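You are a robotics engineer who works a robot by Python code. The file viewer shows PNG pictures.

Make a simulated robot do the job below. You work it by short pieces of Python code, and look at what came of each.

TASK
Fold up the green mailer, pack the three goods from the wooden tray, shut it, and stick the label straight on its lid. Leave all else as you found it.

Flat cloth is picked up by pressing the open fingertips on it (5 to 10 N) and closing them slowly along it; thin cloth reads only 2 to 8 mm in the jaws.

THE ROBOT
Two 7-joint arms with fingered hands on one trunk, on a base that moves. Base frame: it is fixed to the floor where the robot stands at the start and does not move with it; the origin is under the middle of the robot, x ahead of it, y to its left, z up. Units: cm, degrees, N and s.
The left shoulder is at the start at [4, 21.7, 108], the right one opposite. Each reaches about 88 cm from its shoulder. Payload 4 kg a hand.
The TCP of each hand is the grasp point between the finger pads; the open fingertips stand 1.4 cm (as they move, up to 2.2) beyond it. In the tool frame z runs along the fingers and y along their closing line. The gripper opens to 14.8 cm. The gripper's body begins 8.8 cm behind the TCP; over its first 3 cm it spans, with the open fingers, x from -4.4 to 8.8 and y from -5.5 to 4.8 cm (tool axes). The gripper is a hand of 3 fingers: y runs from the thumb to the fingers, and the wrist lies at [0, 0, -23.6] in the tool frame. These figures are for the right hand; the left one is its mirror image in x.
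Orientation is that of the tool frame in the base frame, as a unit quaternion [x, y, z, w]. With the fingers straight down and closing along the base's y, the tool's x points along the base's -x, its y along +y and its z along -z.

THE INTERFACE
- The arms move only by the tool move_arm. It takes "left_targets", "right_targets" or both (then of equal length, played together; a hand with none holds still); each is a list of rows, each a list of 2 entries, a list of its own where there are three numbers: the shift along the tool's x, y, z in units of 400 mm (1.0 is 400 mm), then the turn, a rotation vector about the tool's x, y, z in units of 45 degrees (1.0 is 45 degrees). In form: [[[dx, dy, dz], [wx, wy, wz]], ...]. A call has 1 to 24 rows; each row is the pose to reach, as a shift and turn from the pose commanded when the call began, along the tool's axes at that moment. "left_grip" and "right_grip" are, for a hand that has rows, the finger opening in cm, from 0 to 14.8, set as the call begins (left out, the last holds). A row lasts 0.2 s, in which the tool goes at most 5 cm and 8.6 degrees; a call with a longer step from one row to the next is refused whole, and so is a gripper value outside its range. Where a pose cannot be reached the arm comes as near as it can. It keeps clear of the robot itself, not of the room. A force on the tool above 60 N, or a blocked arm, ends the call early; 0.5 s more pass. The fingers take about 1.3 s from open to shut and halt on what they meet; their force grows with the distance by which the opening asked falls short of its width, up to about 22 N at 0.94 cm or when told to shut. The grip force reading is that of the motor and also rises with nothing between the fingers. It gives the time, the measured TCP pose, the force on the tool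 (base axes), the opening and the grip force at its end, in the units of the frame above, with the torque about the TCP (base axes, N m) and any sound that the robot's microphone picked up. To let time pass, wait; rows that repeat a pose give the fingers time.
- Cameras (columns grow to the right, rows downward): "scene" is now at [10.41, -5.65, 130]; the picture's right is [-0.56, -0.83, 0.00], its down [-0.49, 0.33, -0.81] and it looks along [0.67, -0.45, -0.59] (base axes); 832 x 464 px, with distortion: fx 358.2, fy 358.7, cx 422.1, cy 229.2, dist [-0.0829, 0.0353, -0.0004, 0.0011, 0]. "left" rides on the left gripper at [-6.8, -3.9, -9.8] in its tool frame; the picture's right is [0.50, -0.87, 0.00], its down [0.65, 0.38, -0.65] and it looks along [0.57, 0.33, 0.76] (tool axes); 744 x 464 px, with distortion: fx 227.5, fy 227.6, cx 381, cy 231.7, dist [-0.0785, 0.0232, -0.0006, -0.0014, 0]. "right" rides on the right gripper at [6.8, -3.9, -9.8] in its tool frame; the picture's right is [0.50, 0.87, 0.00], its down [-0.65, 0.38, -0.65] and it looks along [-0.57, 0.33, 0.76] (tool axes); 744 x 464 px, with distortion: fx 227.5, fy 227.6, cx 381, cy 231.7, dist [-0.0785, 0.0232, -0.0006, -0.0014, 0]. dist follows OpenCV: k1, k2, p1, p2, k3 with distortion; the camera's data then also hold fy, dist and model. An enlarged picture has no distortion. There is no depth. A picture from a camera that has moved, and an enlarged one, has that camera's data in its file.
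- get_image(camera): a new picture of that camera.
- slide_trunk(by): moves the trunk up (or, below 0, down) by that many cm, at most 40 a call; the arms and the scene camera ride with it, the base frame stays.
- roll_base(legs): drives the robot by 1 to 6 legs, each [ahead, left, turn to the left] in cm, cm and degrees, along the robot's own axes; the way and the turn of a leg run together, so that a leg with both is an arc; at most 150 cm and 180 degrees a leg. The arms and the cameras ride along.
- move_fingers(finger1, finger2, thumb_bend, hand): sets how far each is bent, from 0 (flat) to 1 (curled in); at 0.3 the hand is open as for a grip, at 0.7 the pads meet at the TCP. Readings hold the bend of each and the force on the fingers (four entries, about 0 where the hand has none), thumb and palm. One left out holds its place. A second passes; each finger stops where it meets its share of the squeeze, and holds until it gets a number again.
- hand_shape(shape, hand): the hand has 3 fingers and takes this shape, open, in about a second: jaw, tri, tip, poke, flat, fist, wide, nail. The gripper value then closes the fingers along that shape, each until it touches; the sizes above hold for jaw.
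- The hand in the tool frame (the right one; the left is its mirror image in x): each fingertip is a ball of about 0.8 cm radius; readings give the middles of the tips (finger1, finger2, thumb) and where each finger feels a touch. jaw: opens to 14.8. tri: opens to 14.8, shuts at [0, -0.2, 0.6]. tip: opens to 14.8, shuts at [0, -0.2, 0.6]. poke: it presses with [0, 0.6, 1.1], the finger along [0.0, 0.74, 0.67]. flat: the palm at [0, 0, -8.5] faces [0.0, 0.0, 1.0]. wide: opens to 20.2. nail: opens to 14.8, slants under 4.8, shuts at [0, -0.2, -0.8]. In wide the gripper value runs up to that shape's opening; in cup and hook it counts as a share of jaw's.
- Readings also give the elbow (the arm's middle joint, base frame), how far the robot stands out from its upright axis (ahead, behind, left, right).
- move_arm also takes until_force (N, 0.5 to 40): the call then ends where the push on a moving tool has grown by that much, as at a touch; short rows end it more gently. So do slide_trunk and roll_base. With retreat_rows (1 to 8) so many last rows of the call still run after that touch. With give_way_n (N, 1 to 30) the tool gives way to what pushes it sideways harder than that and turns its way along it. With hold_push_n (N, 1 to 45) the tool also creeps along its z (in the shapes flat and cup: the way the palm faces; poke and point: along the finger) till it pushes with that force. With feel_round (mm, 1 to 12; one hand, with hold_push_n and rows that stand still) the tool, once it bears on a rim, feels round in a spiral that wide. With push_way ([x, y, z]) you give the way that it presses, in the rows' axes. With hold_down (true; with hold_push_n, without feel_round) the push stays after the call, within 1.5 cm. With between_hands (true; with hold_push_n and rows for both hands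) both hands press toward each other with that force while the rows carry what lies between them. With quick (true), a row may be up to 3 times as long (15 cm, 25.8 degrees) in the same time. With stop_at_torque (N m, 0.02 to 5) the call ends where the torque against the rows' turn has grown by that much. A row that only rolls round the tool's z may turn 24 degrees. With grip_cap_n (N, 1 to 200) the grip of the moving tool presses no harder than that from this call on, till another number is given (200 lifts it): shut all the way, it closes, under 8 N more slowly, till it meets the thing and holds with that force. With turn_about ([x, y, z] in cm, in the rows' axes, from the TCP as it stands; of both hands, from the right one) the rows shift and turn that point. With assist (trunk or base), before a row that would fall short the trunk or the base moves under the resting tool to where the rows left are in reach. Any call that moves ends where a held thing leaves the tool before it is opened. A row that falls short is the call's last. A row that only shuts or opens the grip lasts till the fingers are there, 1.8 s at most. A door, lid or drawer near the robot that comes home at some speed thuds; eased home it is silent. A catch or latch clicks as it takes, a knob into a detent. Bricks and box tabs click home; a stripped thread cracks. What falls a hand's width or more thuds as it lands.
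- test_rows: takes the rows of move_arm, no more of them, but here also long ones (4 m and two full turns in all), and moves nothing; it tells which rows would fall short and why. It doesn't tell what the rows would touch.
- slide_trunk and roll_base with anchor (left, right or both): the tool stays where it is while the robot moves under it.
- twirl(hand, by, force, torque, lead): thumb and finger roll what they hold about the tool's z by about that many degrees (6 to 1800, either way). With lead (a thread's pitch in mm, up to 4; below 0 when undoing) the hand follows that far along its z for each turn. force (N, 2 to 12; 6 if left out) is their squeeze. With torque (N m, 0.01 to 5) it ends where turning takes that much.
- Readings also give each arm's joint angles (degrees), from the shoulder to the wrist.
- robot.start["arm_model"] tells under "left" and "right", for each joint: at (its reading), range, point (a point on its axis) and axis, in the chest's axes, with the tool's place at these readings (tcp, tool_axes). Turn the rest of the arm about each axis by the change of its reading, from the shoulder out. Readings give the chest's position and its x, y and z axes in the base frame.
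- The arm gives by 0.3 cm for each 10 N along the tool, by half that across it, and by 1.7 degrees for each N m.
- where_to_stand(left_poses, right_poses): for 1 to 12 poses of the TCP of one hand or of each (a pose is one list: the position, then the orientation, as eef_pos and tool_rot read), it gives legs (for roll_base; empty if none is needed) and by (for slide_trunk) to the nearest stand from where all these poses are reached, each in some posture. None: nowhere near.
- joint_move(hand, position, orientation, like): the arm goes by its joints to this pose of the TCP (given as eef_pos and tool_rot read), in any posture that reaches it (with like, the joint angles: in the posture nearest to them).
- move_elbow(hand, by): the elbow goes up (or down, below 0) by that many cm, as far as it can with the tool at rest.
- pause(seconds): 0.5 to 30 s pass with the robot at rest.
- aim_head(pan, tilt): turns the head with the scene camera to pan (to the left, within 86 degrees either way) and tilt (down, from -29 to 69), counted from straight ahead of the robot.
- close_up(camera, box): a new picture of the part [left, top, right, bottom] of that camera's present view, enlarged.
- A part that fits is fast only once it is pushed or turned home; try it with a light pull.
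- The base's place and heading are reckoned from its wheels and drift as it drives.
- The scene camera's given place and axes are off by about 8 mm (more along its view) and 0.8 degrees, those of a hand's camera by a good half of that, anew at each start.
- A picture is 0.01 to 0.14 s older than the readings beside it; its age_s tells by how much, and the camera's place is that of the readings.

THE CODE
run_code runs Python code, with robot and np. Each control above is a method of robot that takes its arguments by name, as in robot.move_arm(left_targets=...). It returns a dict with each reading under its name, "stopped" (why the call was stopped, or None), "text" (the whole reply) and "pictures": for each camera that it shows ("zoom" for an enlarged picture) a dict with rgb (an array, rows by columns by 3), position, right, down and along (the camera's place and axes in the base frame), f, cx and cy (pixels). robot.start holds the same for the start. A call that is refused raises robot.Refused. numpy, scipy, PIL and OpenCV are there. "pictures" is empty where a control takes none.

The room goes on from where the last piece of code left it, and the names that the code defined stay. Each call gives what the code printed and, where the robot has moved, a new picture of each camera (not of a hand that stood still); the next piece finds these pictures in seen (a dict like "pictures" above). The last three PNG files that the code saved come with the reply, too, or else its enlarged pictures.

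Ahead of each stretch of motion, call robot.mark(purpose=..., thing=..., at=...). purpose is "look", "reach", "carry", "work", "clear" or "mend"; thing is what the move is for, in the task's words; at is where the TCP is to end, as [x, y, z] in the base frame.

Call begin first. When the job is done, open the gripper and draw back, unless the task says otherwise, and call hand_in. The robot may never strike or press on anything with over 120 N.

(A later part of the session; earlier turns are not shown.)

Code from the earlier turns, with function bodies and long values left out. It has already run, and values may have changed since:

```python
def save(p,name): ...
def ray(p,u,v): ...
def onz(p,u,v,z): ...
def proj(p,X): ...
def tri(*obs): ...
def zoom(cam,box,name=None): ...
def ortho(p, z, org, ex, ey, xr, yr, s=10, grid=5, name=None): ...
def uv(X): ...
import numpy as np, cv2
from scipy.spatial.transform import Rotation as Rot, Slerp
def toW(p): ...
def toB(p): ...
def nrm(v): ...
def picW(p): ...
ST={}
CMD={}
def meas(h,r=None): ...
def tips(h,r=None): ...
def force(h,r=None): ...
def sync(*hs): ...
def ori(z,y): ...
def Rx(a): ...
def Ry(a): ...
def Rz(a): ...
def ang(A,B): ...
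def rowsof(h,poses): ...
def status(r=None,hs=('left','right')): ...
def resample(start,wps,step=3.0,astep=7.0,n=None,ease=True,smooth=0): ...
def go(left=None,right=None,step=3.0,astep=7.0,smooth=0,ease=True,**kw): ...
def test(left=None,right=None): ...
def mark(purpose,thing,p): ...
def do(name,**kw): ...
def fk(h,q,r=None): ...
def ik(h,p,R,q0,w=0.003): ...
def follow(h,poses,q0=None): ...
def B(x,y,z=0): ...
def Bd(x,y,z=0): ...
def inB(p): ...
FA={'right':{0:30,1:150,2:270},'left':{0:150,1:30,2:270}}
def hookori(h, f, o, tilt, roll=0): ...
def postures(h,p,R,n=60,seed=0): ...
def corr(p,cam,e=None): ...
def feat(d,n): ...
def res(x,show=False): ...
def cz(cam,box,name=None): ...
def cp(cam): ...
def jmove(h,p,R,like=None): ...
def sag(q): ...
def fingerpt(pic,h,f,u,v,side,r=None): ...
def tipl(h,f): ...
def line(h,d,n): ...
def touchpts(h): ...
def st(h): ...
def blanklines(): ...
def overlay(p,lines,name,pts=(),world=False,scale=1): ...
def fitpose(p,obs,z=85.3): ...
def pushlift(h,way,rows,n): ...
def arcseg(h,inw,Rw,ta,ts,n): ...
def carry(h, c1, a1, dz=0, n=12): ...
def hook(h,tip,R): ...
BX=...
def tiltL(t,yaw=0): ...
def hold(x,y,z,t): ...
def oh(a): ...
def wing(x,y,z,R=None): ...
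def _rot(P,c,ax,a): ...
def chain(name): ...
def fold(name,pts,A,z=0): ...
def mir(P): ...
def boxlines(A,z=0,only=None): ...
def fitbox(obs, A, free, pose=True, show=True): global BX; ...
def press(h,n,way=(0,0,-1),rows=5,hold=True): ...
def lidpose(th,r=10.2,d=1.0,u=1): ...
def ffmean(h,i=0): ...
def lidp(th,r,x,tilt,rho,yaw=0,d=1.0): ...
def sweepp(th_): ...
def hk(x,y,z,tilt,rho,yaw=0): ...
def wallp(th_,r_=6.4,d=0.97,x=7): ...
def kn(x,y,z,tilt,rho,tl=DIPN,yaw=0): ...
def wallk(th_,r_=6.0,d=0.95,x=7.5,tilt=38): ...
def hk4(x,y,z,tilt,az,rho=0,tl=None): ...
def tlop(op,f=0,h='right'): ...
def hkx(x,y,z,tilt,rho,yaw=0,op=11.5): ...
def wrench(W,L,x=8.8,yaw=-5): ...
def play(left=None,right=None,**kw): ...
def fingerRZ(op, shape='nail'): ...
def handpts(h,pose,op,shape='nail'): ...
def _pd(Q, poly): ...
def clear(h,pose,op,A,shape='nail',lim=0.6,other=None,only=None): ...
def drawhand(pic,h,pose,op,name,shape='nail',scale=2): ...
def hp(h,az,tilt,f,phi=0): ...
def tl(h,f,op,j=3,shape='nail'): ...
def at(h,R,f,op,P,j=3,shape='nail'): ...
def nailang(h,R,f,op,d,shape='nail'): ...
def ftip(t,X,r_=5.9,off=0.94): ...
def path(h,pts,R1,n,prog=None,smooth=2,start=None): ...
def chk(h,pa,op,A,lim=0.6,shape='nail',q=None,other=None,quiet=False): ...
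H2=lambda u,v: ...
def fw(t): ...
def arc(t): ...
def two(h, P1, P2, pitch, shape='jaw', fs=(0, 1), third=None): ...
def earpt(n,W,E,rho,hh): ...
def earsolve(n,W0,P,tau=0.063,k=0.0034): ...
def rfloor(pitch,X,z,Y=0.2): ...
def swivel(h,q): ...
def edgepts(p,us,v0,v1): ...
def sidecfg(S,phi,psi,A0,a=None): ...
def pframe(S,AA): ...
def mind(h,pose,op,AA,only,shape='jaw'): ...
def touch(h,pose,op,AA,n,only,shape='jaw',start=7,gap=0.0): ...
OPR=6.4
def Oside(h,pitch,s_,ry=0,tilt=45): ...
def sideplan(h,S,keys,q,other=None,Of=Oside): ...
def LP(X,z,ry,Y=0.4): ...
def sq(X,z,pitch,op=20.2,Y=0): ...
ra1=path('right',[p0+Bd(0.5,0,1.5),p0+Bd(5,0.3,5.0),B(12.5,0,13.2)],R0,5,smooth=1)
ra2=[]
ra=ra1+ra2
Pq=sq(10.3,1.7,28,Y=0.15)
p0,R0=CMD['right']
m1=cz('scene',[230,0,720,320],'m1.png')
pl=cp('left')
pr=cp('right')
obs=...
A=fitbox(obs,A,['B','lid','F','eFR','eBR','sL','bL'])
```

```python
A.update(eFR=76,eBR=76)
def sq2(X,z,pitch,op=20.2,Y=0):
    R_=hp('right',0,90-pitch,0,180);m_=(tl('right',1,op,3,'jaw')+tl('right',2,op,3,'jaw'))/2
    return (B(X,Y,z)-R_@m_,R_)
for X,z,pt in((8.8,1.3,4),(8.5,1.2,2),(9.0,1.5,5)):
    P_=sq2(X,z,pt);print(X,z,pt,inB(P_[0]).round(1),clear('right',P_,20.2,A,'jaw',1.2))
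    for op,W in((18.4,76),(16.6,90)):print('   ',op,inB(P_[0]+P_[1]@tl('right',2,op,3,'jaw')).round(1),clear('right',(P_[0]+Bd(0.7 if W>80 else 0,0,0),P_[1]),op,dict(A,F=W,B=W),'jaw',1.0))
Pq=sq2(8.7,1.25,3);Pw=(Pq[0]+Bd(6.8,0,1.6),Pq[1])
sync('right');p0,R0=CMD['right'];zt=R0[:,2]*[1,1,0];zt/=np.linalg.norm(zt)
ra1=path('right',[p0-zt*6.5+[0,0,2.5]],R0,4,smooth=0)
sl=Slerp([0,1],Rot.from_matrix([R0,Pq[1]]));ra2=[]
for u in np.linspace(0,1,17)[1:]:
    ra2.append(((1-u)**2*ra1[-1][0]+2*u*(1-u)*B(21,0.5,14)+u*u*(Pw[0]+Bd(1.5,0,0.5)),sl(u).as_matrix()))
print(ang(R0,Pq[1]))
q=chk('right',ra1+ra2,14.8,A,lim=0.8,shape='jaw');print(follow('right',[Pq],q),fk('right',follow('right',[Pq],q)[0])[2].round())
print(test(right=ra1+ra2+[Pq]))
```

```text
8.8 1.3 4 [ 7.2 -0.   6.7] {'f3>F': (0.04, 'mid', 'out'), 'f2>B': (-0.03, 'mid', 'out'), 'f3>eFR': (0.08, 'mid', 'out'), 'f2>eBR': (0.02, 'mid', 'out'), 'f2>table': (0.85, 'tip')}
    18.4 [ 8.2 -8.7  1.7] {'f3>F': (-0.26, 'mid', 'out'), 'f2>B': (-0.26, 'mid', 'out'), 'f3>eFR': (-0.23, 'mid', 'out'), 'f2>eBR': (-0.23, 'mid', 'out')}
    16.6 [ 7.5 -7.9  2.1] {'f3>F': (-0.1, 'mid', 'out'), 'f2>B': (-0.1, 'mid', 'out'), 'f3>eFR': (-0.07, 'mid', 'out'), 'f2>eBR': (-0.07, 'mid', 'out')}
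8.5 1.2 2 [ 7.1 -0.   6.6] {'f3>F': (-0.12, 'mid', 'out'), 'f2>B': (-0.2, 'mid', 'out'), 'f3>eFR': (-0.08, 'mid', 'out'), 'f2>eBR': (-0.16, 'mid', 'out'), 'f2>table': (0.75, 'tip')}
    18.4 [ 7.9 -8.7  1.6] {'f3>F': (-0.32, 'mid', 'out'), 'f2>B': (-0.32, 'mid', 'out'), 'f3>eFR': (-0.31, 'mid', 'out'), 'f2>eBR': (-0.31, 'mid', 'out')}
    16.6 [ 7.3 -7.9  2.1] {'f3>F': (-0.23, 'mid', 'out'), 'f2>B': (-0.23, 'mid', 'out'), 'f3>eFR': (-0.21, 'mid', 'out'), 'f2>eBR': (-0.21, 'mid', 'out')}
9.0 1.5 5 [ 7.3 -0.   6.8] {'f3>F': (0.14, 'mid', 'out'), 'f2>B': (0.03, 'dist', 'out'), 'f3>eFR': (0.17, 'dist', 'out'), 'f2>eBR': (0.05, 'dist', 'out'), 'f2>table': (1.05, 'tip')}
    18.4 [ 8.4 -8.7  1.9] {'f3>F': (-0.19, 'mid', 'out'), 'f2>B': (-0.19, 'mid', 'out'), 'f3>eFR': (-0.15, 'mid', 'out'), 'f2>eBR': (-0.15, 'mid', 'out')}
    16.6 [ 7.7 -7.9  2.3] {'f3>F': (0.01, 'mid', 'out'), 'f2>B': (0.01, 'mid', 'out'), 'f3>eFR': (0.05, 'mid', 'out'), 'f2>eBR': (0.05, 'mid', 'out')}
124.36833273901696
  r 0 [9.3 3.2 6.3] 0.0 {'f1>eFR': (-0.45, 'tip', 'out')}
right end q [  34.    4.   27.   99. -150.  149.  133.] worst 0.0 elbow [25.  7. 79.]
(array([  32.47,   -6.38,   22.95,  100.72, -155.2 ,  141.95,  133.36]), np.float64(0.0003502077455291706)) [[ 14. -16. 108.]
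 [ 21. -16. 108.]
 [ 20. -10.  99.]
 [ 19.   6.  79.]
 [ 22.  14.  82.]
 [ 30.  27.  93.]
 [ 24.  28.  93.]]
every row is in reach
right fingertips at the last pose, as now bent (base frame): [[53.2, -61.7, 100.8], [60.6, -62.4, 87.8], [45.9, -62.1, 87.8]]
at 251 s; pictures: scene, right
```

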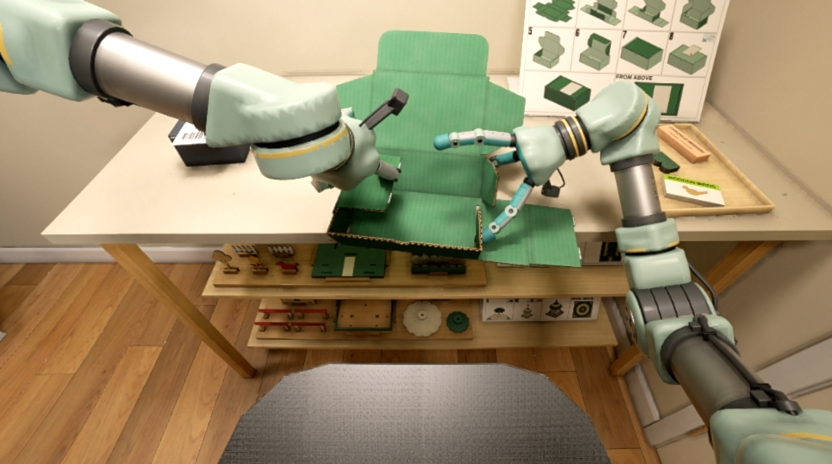

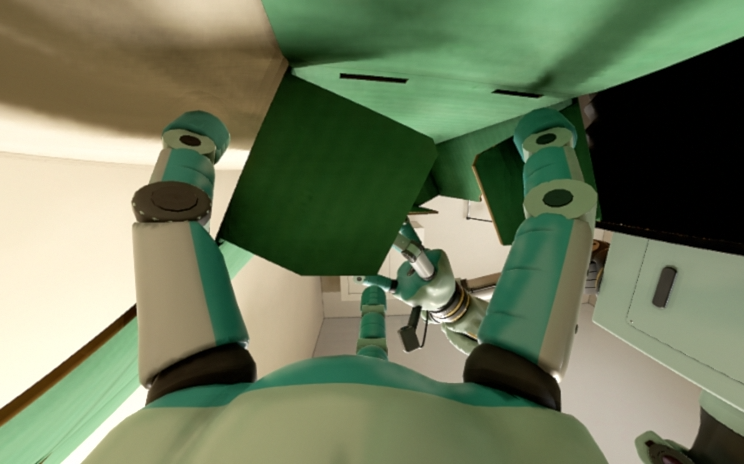

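```python
mark('mend','green mailer: hold the long walls upright',Pq[0])
sync('right');p0,R0=CMD['right']
ra1=path('right',[p0-zt*6.5+[0,0,2.5]],R0,4,smooth=0)
play(right=ra1+ra2[:12])
if ST['r']['stopped'] is None: play(right=ra2[12:],rg=20.2)
st(['left','right']);print(toW(ST['r']['right_elbow']))
m1=cz('scene',[230,0,720,320],'m1.png');pl=cp('left');pr=cp('right')
overlay(m1,boxlines(A),'o1.png',scale=2);overlay(pl,boxlines(A),'o2.png',scale=2);overlay(pr,boxlines(A),'o3.png',scale=2)
```

```text
!! ['stopped in row 1 (right hand): the held thing left the tool; the commanded pose is now the measured one']
t 251.6 stop: stopped in row 1 (right hand): the held thing left the tool; the commanded pose is now the []
  left B [-7.88  1.26  9.97] err [ 0.25  0.05 -0.09] F [-1.   -0.13  1.3 ] ff [0.0, 0.6, 0.1, 0.0, 1.7, 0.0] open 5.45
    tips [[-8.63, 4.06, 11.92], [-10.61, -0.07, 7.94], [-4.67, 1.04, 8.8]] touch [None, [-10.02, -0.11, 7.69], [-4.63, 1.23, 7.81]] q [117.0, 27.0, -114.0, 128.0, -151.0, 88.0, -29.0]
  right B [8.2  2.98 5.75] err [0. 0. 0.] F [0.5  0.11 0.6 ] ff [0.5, 0.0, 0.1, 0.0, 0.0, 0.1] open 15.32
    tips [[11.26, -4.04, 1.74], [3.91, 2.17, 13.11], [8.42, 10.56, 1.82]] touch [[10.59, -4.03, 1.71], None, None] q [47.0, 19.0, -13.0, 89.0, -132.0, 124.0, 28.0]
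[33.18 11.29 86.63]
at 252 s; pictures: scene, o1.png, o2.png, o3.png
```

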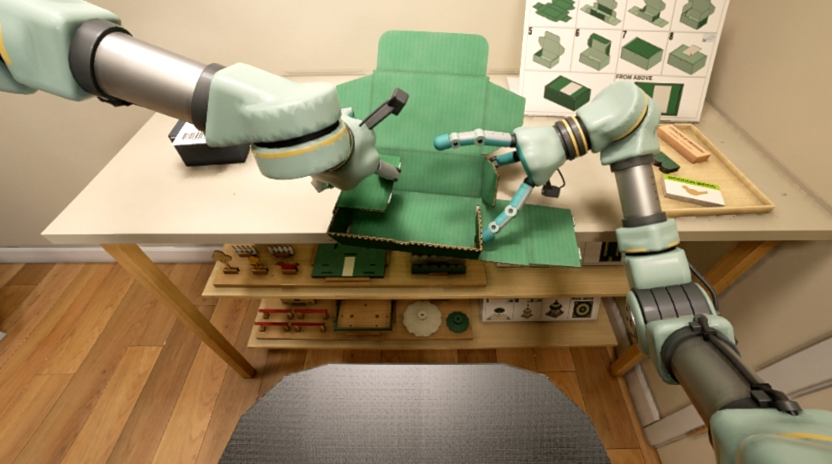

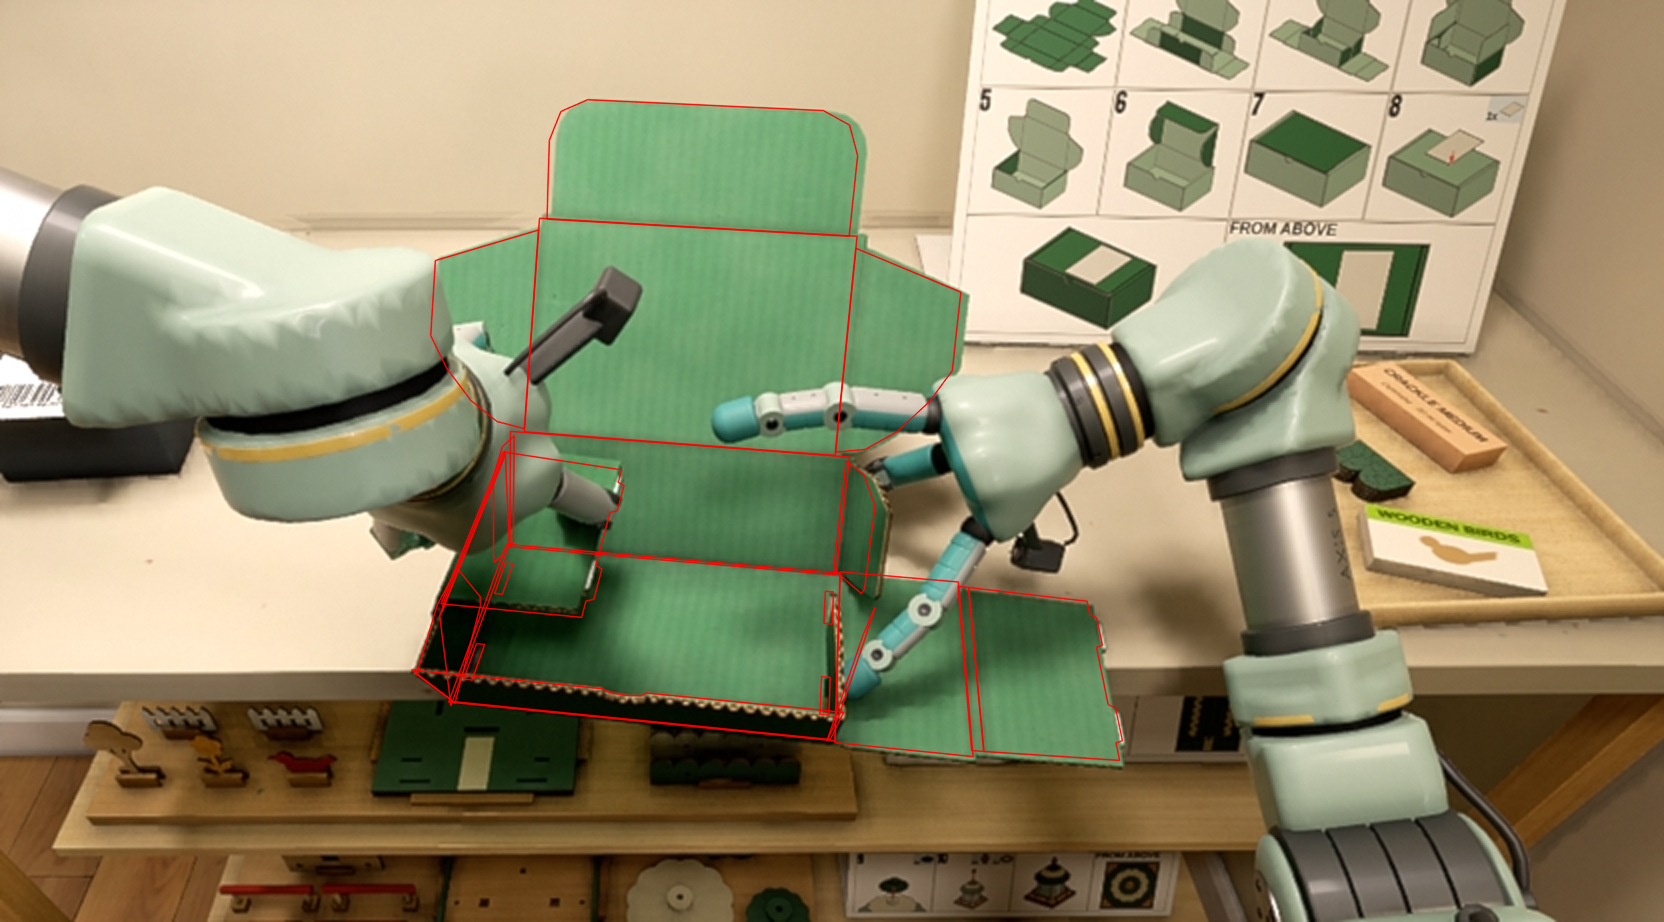

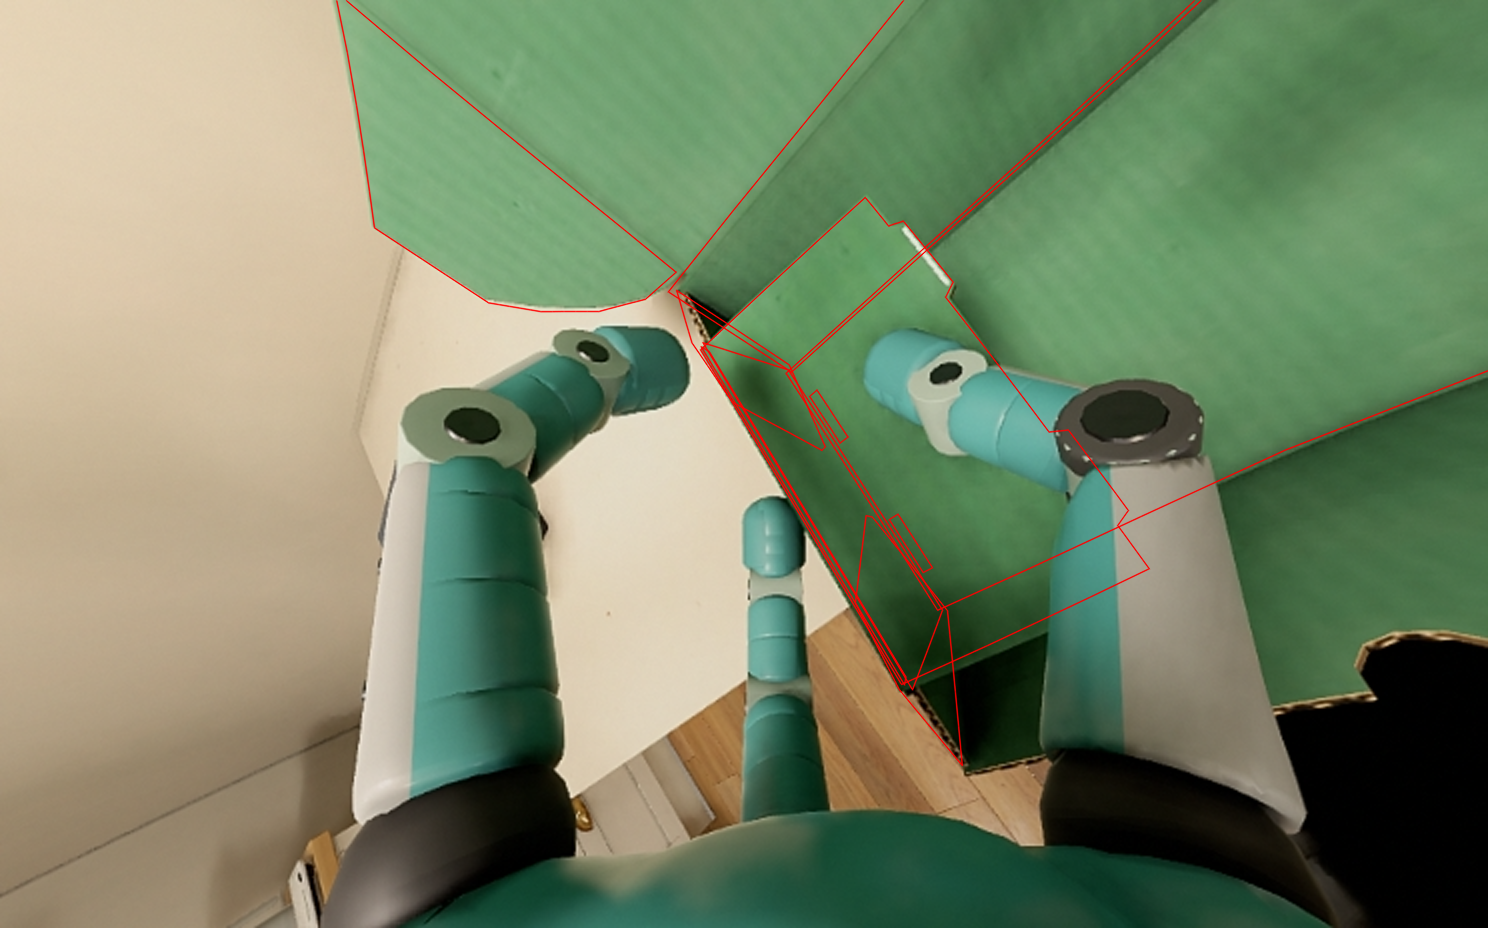

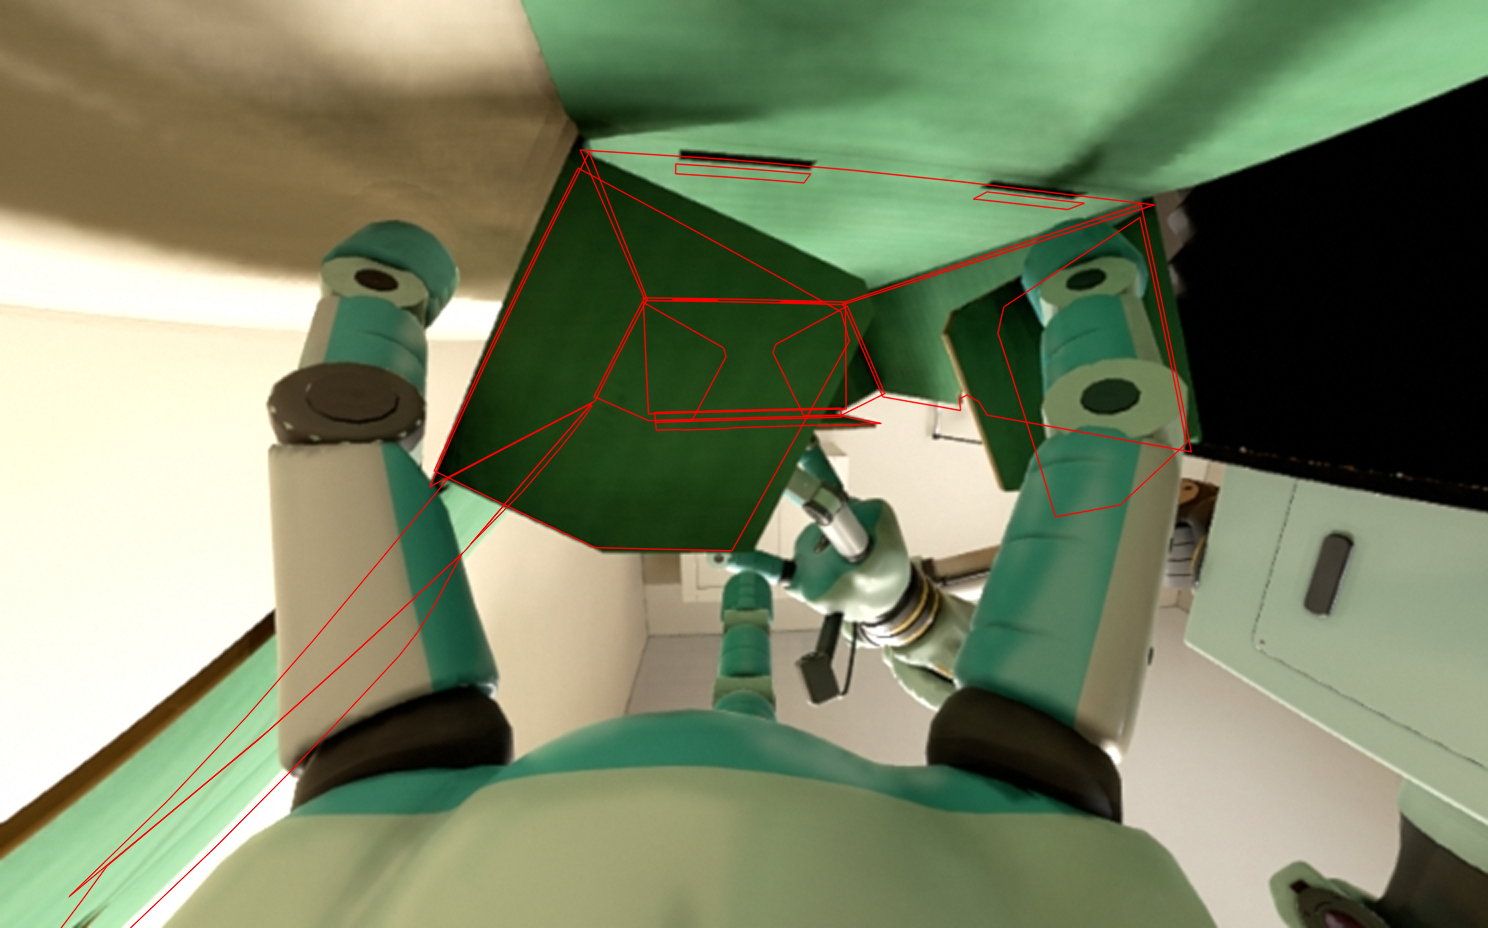

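```python
BX['c']=BX['c']+Bd(0.2,-0.05,0);BX['a']-=0.25
do('move_fingers',finger1=0.525,finger2=0.525,thumb_bend=0.525,hand='left');sync('left','right');st('left');print(ST['r']['left_fingertips'])
Pq=sq2(9.2,1.3,2);Pw=(Pq[0]+Bd(6.8,0,1.6),Pq[1])
p0,R0=CMD['right']
ra1=path('right',[p0-zt*6.5+[0,0,2.5]],R0,4,smooth=0)
sl=Slerp([0,1],Rot.from_matrix([R0,Pq[1]]))
ra2=[((1-u)**2*ra1[-1][0]+2*u*(1-u)*B(21,0.5,14)+u*u*(Pw[0]+Bd(1.5,0,0.5)),sl(u).as_matrix()) for u in np.linspace(0,1,17)[1:]]
th_=inB(tips('left'))[2];Ln=LP(-5.0,th_[2]-0.1,-20,0.6)
print(np.round([inB(Ln[0]+Ln[1]@tl('left',k,OPR,3,'jaw')) for k in(0,1,2)],2).tolist(),clear('left',Ln,OPR,A,'jaw',0.8),follow('left',resample(CMD['left'],[Ln])))
la=[CMD['left']]*4+resample(CMD['left'],[Ln],n=8)
chk('left',la[4:],OPR,A,0.3,'jaw')
```

```text
t 253.0 stop:  []
  left B [-8.11  1.3   9.93] err [0. 0. 0.] F [-1.09 -0.43  1.9 ] ff [0.0, 1.9, 0.0, 0.0, 1.5, 0.0] open 6.6
    tips [[-9.12, 4.51, 12.36], [-10.94, -0.15, 7.79], [-3.13, 0.77, 8.28]] touch [None, [-10.38, -0.13, 7.66], [-3.27, 0.74, 7.62]] q [117.0, 27.0, -114.0, 128.0, -151.0, 88.0, -29.0]
[[-3.53, 2.09, 0.65], [3.25, 1.95, 0.58], [0.03, -5.25, 0.56]]
[[-9.71, 4.84, 10.98], [-11.51, 0.6, 5.81], [-5.0, 0.6, 8.18]] {'f2>sL': (0.32, 'tip', 'out'), 'f3>bL': (-0.29, 'tip', 'out')} (array([ 108.62,   41.04, -109.65,  128.62, -150.76,   66.67,  -32.06]), np.float64(0.0005339178004140141))
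  l 0 [-8.2  1.3  9.8] 0.0 {'f2>sL': (0.09, 'tip', 'out'), 'f2>aL': (0.1, 'tip', 'out'), 'f2>bL': (0.27, 'tip', 'in'), 'f3>bL': (0.1, 'tip', 'out')}
  l 1 [-8.3  1.4  9.7] 0.0 {'f2>sL': (0.13, 'tip', 'out'), 'f2>aL': (0.13, 'tip', 'out'), 'f3>bL': (0.04, 'tip', 'out')}
  l 2 [-8.4  1.4  9.5] 0.0 {'f2>sL': (0.18, 'tip', 'out'), 'f2>aL': (0.22, 'tip', 'out'), 'f3>bL': (-0.02, 'tip', 'out')}
  l 3 [-8.5  1.4  9.3] 0.0 {'f2>sL': (0.22, 'tip', 'out'), 'f3>bL': (-0.09, 'tip', 'out')}
  l 4 [-8.6  1.5  9.1] 0.0 {'f2>sL': (0.25, 'tip', 'out'), 'f3>bL': (-0.15, 'tip', 'out')}
  l 5 [-8.7  1.5  8.9] 0.0 {'f2>sL': (0.29, 'tip', 'out'), 'f3>bL': (-0.21, 'tip', 'out')}
  l 6 [-8.8  1.6  8.8] 0.0 {'f3>bL': (-0.27, 'tip', 'out')}
  l 7 [-8.9  1.6  8.7] 0.0 {'f3>bL': (-0.29, 'tip', 'out')}
left end q [ 108.   41. -109.  129. -151.   67.  -32.] worst 0.0 elbow [-44.  12. 116.]
at 253 s; pictures: scene, left
```

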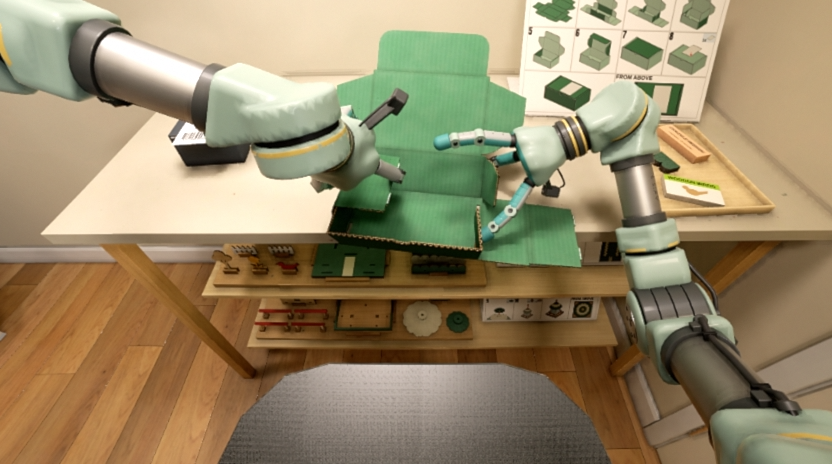

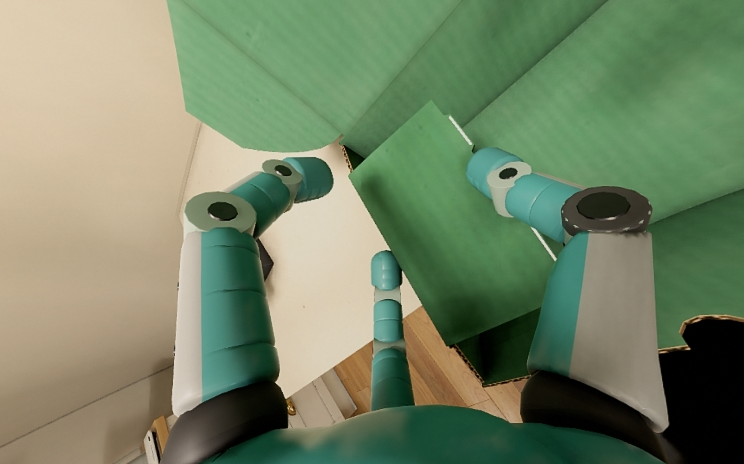

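```python
import inspect
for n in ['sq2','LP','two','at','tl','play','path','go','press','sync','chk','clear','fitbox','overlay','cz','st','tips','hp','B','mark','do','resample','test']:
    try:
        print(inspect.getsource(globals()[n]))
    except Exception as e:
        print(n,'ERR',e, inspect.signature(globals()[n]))
print(A,BX)
m1=cz('scene',[230,0,720,320],'m1.png')
```

```text
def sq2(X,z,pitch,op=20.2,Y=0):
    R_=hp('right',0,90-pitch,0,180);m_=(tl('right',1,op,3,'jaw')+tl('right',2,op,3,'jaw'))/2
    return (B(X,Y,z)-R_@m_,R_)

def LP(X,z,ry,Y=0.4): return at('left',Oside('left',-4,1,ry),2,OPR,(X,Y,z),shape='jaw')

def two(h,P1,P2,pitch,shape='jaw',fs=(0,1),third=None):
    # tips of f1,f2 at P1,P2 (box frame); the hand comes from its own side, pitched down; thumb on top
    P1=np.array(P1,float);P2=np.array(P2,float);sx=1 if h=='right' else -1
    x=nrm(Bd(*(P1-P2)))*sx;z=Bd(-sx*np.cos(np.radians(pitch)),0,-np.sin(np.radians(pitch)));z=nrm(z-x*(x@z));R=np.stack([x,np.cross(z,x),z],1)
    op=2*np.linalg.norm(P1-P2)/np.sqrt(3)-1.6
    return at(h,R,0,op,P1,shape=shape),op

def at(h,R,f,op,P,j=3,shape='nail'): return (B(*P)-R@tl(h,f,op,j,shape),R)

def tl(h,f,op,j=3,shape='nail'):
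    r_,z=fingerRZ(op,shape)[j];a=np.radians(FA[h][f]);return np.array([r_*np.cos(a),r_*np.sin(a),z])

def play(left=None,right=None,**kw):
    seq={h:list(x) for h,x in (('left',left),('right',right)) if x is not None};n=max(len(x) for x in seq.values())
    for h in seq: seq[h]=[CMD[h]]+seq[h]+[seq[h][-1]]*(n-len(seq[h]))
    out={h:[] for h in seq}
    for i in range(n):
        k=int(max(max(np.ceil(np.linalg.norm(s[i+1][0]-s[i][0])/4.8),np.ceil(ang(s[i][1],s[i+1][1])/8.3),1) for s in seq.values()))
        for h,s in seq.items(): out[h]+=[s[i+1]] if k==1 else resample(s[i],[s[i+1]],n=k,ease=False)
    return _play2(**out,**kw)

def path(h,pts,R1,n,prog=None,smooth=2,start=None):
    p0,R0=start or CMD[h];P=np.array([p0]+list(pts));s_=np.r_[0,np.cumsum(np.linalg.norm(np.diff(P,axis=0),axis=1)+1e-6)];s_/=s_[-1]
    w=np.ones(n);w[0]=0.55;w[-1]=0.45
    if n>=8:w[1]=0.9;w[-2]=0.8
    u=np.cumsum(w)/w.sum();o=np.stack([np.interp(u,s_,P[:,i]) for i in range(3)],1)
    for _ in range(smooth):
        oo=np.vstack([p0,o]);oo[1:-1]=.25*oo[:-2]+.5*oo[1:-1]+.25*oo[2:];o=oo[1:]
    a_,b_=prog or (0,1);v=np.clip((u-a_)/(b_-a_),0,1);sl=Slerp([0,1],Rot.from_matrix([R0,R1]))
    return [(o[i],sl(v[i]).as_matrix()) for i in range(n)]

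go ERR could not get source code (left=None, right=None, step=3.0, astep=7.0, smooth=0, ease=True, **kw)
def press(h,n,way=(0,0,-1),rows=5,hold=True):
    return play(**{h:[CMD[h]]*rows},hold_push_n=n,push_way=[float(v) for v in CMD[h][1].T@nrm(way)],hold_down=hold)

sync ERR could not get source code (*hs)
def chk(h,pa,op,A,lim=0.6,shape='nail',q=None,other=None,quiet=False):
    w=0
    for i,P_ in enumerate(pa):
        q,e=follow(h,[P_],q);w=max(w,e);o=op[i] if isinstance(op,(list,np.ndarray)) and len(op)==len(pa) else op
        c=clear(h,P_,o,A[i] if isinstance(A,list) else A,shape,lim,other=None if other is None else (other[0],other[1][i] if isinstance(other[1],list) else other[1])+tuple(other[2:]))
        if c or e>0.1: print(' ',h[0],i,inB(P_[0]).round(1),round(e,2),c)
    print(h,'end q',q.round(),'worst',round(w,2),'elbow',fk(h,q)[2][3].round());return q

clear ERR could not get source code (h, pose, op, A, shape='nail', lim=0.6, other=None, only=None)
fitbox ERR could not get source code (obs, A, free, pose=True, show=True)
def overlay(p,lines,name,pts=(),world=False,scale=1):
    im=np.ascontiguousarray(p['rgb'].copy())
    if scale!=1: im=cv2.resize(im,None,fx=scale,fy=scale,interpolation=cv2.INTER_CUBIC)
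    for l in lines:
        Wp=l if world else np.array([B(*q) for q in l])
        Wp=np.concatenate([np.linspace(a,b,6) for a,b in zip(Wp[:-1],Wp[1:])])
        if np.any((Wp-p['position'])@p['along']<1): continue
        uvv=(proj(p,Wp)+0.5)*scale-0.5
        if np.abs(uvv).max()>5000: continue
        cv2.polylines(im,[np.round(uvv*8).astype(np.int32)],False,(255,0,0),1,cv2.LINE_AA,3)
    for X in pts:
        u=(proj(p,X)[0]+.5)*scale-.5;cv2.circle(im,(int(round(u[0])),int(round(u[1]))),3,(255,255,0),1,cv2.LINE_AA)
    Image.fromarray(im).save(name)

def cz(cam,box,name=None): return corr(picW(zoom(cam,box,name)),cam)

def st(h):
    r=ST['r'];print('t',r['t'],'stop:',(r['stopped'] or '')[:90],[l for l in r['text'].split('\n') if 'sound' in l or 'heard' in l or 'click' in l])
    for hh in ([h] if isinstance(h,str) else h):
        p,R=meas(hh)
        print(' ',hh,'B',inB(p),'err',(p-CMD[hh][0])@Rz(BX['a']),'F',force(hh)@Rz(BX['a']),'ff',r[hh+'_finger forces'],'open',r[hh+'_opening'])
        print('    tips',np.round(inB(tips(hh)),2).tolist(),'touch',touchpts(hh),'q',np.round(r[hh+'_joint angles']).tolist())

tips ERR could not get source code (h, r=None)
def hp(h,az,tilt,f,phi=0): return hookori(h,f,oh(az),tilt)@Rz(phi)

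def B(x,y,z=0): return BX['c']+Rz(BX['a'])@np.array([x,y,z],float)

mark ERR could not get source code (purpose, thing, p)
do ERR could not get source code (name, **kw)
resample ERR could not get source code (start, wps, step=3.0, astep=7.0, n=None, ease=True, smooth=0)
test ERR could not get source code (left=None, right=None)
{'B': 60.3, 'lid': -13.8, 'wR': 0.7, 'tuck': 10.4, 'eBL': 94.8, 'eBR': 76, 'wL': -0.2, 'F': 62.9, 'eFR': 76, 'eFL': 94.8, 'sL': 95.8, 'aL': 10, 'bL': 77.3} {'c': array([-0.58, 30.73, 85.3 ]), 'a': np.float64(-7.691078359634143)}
at 253 s; pictures: m1.png
```

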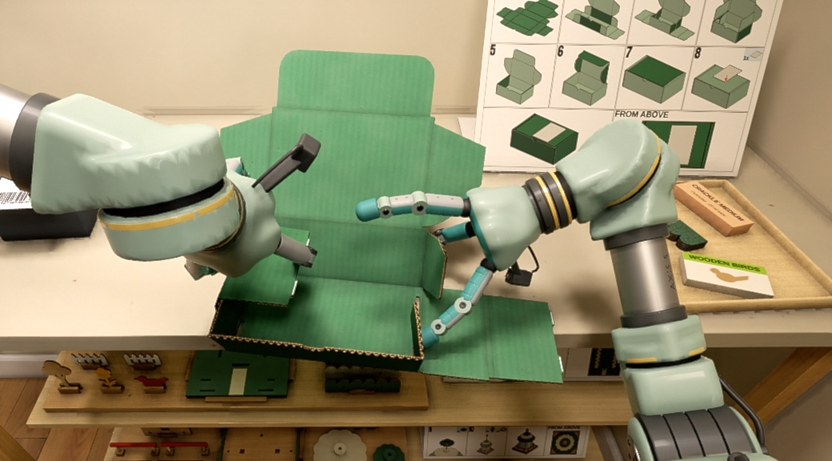

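```python
st(['left','right'])
print(FA,OPR)
print(len(ra1),len(ra2),inB(Pw[0]),inB(Pq[0]))
print(inB(ra1[-1][0]),inB(ra2[-1][0]))
pl=cp('left');pr=cp('right')
overlay(pl,boxlines(A),'pl.png',scale=1.5);overlay(pr,boxlines(A),'pr.png',scale=1.5);overlay(m1,boxlines(A),'m1o.png',scale=1.5)
```

```text
t 253.0 stop:  []
  left B [-8.11  1.3   9.93] err [0. 0. 0.] F [-1.09 -0.43  1.9 ] ff [0.0, 1.9, 0.0, 0.0, 1.5, 0.0] open 6.6
    tips [[-9.12, 4.51, 12.36], [-10.94, -0.15, 7.79], [-3.13, 0.77, 8.28]] touch [None, [-10.38, -0.13, 7.66], [-3.27, 0.74, 7.62]] q [117.0, 27.0, -114.0, 128.0, -151.0, 88.0, -29.0]
  right B [7.97 3.07 5.75] err [0. 0. 0.] F [ 0.19  0.51 -0.8 ] ff [0.5, 0.0, 0.1, 0.0, 0.0, 0.0] open 15.28
    tips [[11.03, -3.93, 1.81], [3.68, 2.25, 13.11], [8.26, 10.67, 1.79]] touch [[10.31, -3.97, 1.78], None, None] q [47.0, 19.0, -13.0, 89.0, -132.0, 124.0, 28.0]
{'right': {0: 30, 1: 150, 2: 270}, 'left': {0: 150, 1: 30, 2: 270}} 6.4
4 16 [14.61 -0.    8.3 ] [7.81 0.   6.7 ]
[14.35  4.32  8.25] [16.11  0.    8.8 ]
at 253 s; pictures: pl.png, pr.png, m1o.png
```

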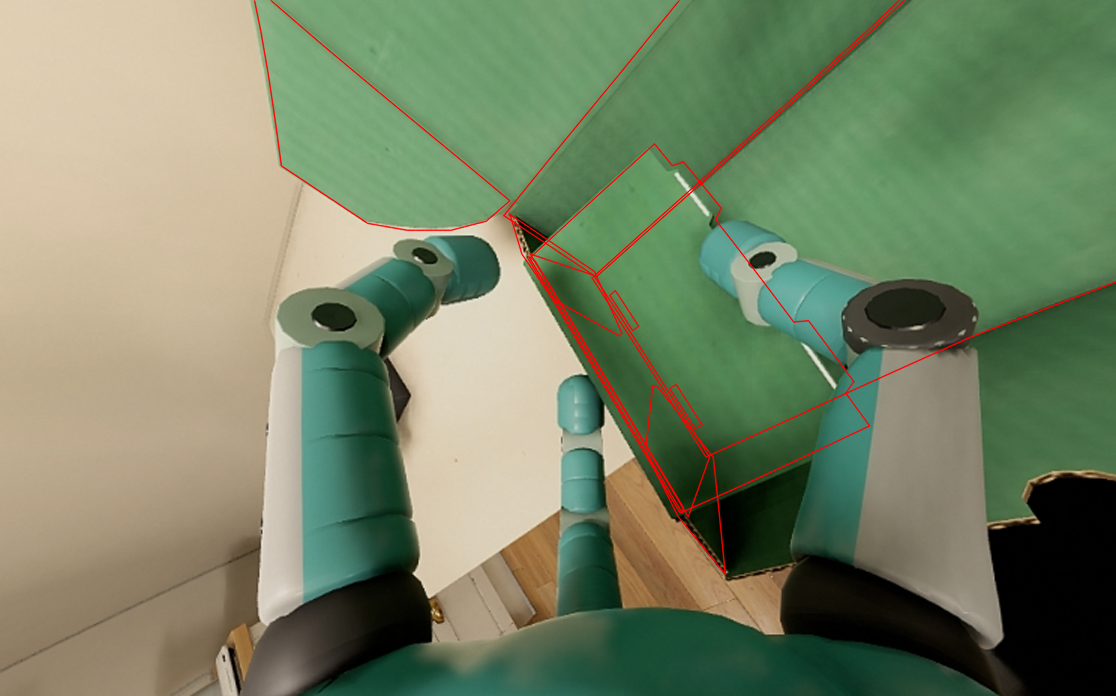

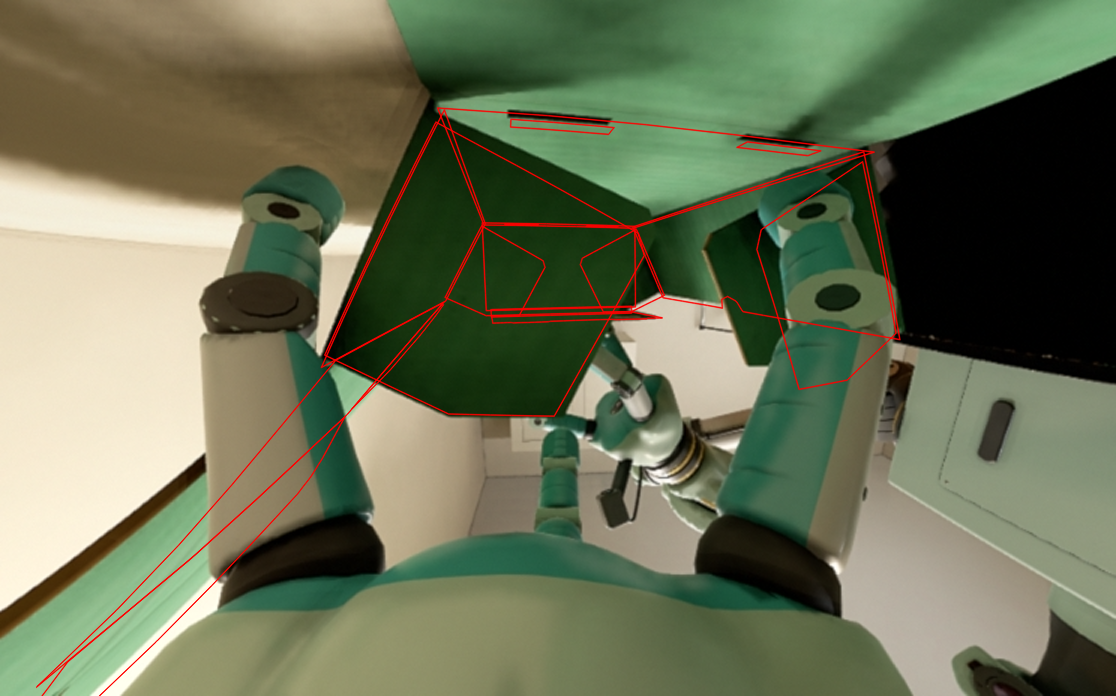

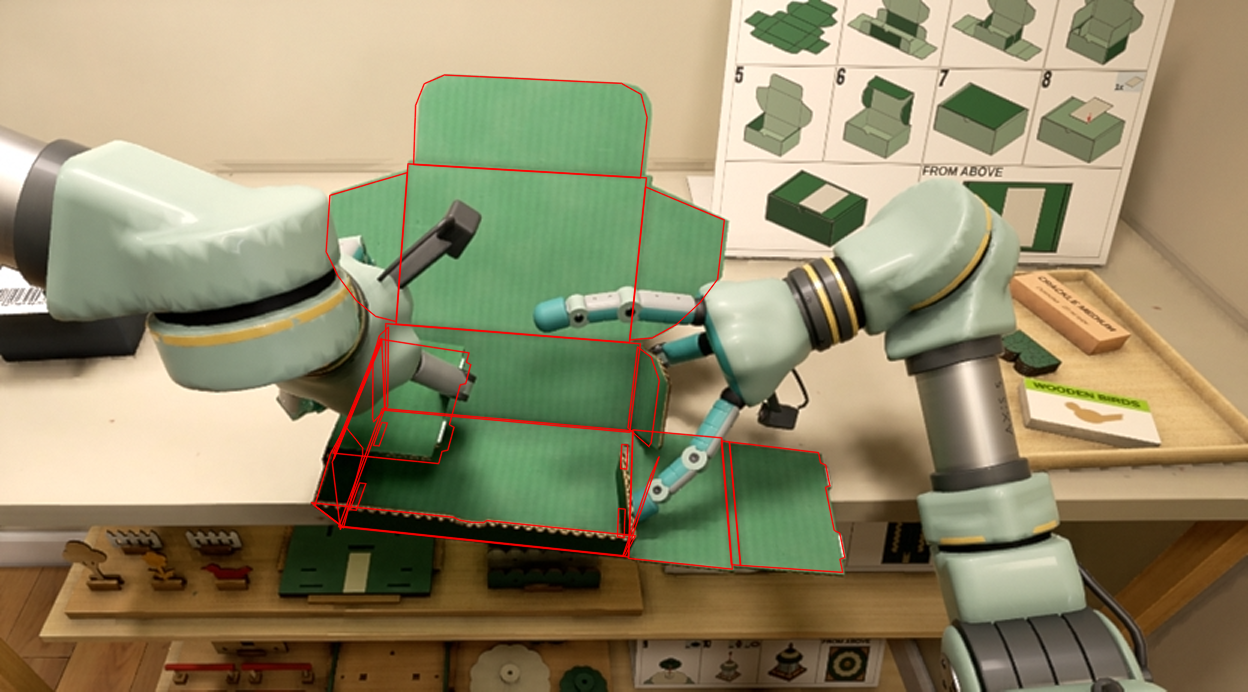

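```python
p,R=meas('left');TL=(tips('left')-p)@R;print(TL.round(2), ST['r']['left_finger bends'] if 'left_finger bends' in ST['r'] else [k for k in ST['r'] if k.startswith('left')])
def LPa(X,z,ry,Y=0.6,TL=None):
    R_=Oside('left',-4,1,ry);return (B(X,Y,z)-R_@TL[2],R_)
for ry in (0,-10,-15,-20,-25):
    P_=LPa(-4.3,8.3,ry,TL=TL);print(ry,inB(P_[0]+TL@P_[1].T).round(2).tolist(),round(ang(P_[1],R),1),follow('left',[P_])[0].round())
print(inB(tips('left')).round(2))
print((Rz(-BX['a'])@R).round(2));print((Rz(-BX['a'])@Oside('left',-4,1,-20)).round(2))
print(clear('left',CMD['left'],7.5,A,'jaw',1.0))
```

```text
[[-3.53  2.09  0.65]
 [ 3.25  1.95  0.58]
 [ 0.03 -5.25  0.56]] ['left_eef_pos', 'left_tool_rot', 'left_ft_force', 'left_mean force', 'left_moment', 'left_opening', 'left_gripper_force', 'left_shape', 'left_bend', 'left_finger forces', 'left_fingertips', 'left_touch', 'left_joint angles', 'left_elbow']
0 [[-8.88, 5.44, 13.01], [-12.15, 1.19, 8.86], [-4.3, 0.6, 8.3]] 13.4 [ 119.   29. -116.  126. -147.   80.  -42.]
-10 [[-9.63, 5.44, 12.15], [-12.12, 1.19, 7.49], [-4.3, 0.6, 8.3]] 11.3 [ 114.   36. -113.  127. -148.   73.  -38.]
-15 [[-9.94, 5.44, 11.67], [-12.02, 1.19, 6.81], [-4.3, 0.6, 8.3]] 13.2 [ 112.   39. -111.  127. -149.   69.  -35.]
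-20 [[-10.21, 5.44, 11.16], [-11.86, 1.19, 6.14], [-4.3, 0.6, 8.3]] 16.5 [ 109.   41. -110.  128. -150.   65.  -33.]
-25 [[-10.44, 5.44, 10.64], [-11.65, 1.19, 5.49], [-4.3, 0.6, 8.3]] 20.5 [ 106.   44. -109.  128. -150.   61.  -30.]
[[ -9.12   4.51  12.36]
 [-10.94  -0.15   7.79]
 [ -3.13   0.77   8.28]]
[[-0.29 -0.96 -0.04]
 [-0.68  0.17  0.72]
 [-0.68  0.24 -0.7 ]]
[[-0.26 -0.93  0.24]
 [-0.61  0.35  0.71]
 [-0.75  0.04 -0.66]]
{'f2>sL': (0.42, 'tip', 'out'), 'f2>aL': (0.42, 'tip', 'out'), 'f2>bL': (0.64, 'tip', 'in'), 'f3>bL': (0.03, 'tip', 'out')}
at 253 s; pictures: none, as the robot has not moved
```

```python
Ln=LPa(-4.25,8.28,-22,Y=0.4,TL=TL)
la=path('left',[Ln[0]],Ln[1],10,smooth=1)
# keep the thumb at panel height along the way
th0=inB(tips('left')[2]);th1=np.array([-4.25,0.4,8.28])
la2=[]
for i,(p_,R_) in enumerate(la):
    s=ang(CMD['left'][1],R_)/ang(CMD['left'][1],Ln[1]);s2=min(1,s*1.6)
    th=th0+(th1-th0)*s2;la2.append((B(*th)-R_@TL[2],R_))
    print(i,inB(la2[-1][0]+TL@R_.T).round(2).tolist())
q=chk('right',ra1+ra2[:12],15.4,A,0.8,'jaw')
q=chk('right',ra2[12:],20.2,A,0.8,'jaw',q=q)
print(ang(ra2[-1][1],Pq[1]))
ra3=path('right',[Pw[0],Pq[0]],Pq[1],7,start=ra2[-1],smooth=1)
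q=chk('right',ra3,20.2,A,1.0,'jaw',q=q)
print([inB(Pq[0]+Pq[1]@tl('right',f,20.2,3,'jaw')).round(2) for f in range(3)])
print(fingerRZ(20.2,'jaw'),fingerRZ(16,'jaw'))
```

```text
0 [[-9.25, 4.54, 12.27], [-11.06, -0.09, 7.66], [-3.24, 0.74, 8.28]]
1 [[-9.46, 4.59, 12.13], [-11.24, 0.0, 7.46], [-3.43, 0.67, 8.28]]
2 [[-9.69, 4.65, 11.96], [-11.43, 0.11, 7.23], [-3.63, 0.61, 8.28]]
3 [[-9.91, 4.71, 11.8], [-11.62, 0.22, 7.01], [-3.84, 0.54, 8.28]]
4 [[-10.12, 4.76, 11.63], [-11.79, 0.32, 6.79], [-4.05, 0.47, 8.28]]
5 [[-10.32, 4.82, 11.47], [-11.95, 0.43, 6.57], [-4.25, 0.4, 8.28]]
6 [[-10.31, 4.95, 11.3], [-11.89, 0.6, 6.35], [-4.25, 0.4, 8.28]]
7 [[-10.29, 5.08, 11.14], [-11.83, 0.77, 6.13], [-4.25, 0.4, 8.28]]
8 [[-10.27, 5.18, 11.01], [-11.77, 0.91, 5.96], [-4.25, 0.4, 8.28]]
9 [[-10.26, 5.24, 10.93], [-11.73, 0.99, 5.86], [-4.25, 0.4, 8.28]]
  r 0 [9.1 3.3 6.2] 0.0 {'f1>eFR': (-0.28, 'tip', 'out')}
right end q [  39.   14.   19.   91. -137.  146.  105.] worst 0.0 elbow [31.  8. 82.]
right end q [  34.    4.   28.   99. -149.  149.  133.] worst 0.0 elbow [26.  6. 79.]
1.7655130426833432e-14
  r 4 [9.8 0.  7.2] 0.0 {'f3>F': (0.74, 'tip', 'out'), 'f2>B': (0.62, 'tip', 'out'), 'f3>eFR': (0.76, 'tip', 'out'), 'f2>eBR': (0.64, 'tip', 'out')}
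  r 5 [ 8.6 -0.   6.9] 0.0 {'f3>F': (0.51, 'dist', 'out'), 'f2>B': (0.39, 'dist', 'out'), 'f3>eFR': (0.52, 'dist', 'out'), 'f2>eBR': (0.39, 'dist', 'out')}
  r 6 [7.8 0.  6.7] 0.0 {'f3>F': (0.38, 'dist', 'out'), 'f2>B': (0.27, 'dist', 'out'), 'f3>eFR': (0.4, 'dist', 'out'), 'f2>eBR': (0.28, 'dist', 'out'), 'f2>table': (0.85, 'tip')}
right end q [  32.   -6.   24.  101. -154.  142.  133.] worst 0.0 elbow [19.  6. 78.]
[array([ 8.63, -0.  , 17.64]), array([9.2 , 9.44, 1.3 ]), array([ 9.2 , -9.44,  1.3 ])]
[[ 4.3  -8.8 ]
 [ 8.27 -6.12]
 [10.35 -3.27]
 [10.9  -1.2 ]] [[ 4.3  -8.8 ]
 [ 7.5  -5.24]
 [ 8.76 -1.94]
 [ 8.8   0.2 ]]
at 253 s; pictures: none, as the robot has not moved
```

```python
mark('mend','green mailer long walls',Pw[0])
play(left=la2,right=ra1+ra2[:12]);st(['left','right'])
if not ST['r']['stopped']:
    play(right=ra2[12:]+ra3[:3],rg=20.2);st(['right'])
m1=cz('scene',[230,0,720,320],'m1.png');pr=cp('right')
overlay(pr,boxlines(A),'pr.png',scale=1.5);overlay(m1,boxlines(A),'m1o.png',scale=2)
```

```text
!! ['stopped in row 7 (left hand): the held thing left the tool; the commanded pose is now the measured one']
t 254.9 stop: stopped in row 7 (left hand): the held thing left the tool; the commanded pose is now the  []
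  left B [-9.26  1.43  9.26] err [0. 0. 0.] F [ 0.22 -0.59  1.1 ] ff [0.0, 0.0, 0.1, 0.1, 2.1, 0.1] open 6.55
    tips [[-10.24, 4.74, 11.57], [-12.2, 0.29, 6.56], [-4.18, 0.37, 8.3]] touch [None, None, [-4.22, 0.37, 7.71]] q [112.0, 37.0, -111.0, 130.0, -152.0, 76.0, -31.0]
  right B [15.35  3.84  9.37] err [0. 0. 0.] F [-0.04  1.2   0.5 ] ff [0.0, 0.0, 0.1, 0.1, 0.0, 0.0] open 15.27
    tips [[18.01, -3.88, 6.71], [11.09, 4.53, 16.76], [15.99, 10.61, 4.16]] touch [None, None, None] q [51.0, 27.0, -10.0, 83.0, -126.0, 131.0, 30.0]
at 255 s; pictures: scene, right, left, m1.png, pr.png, m1o.png
```

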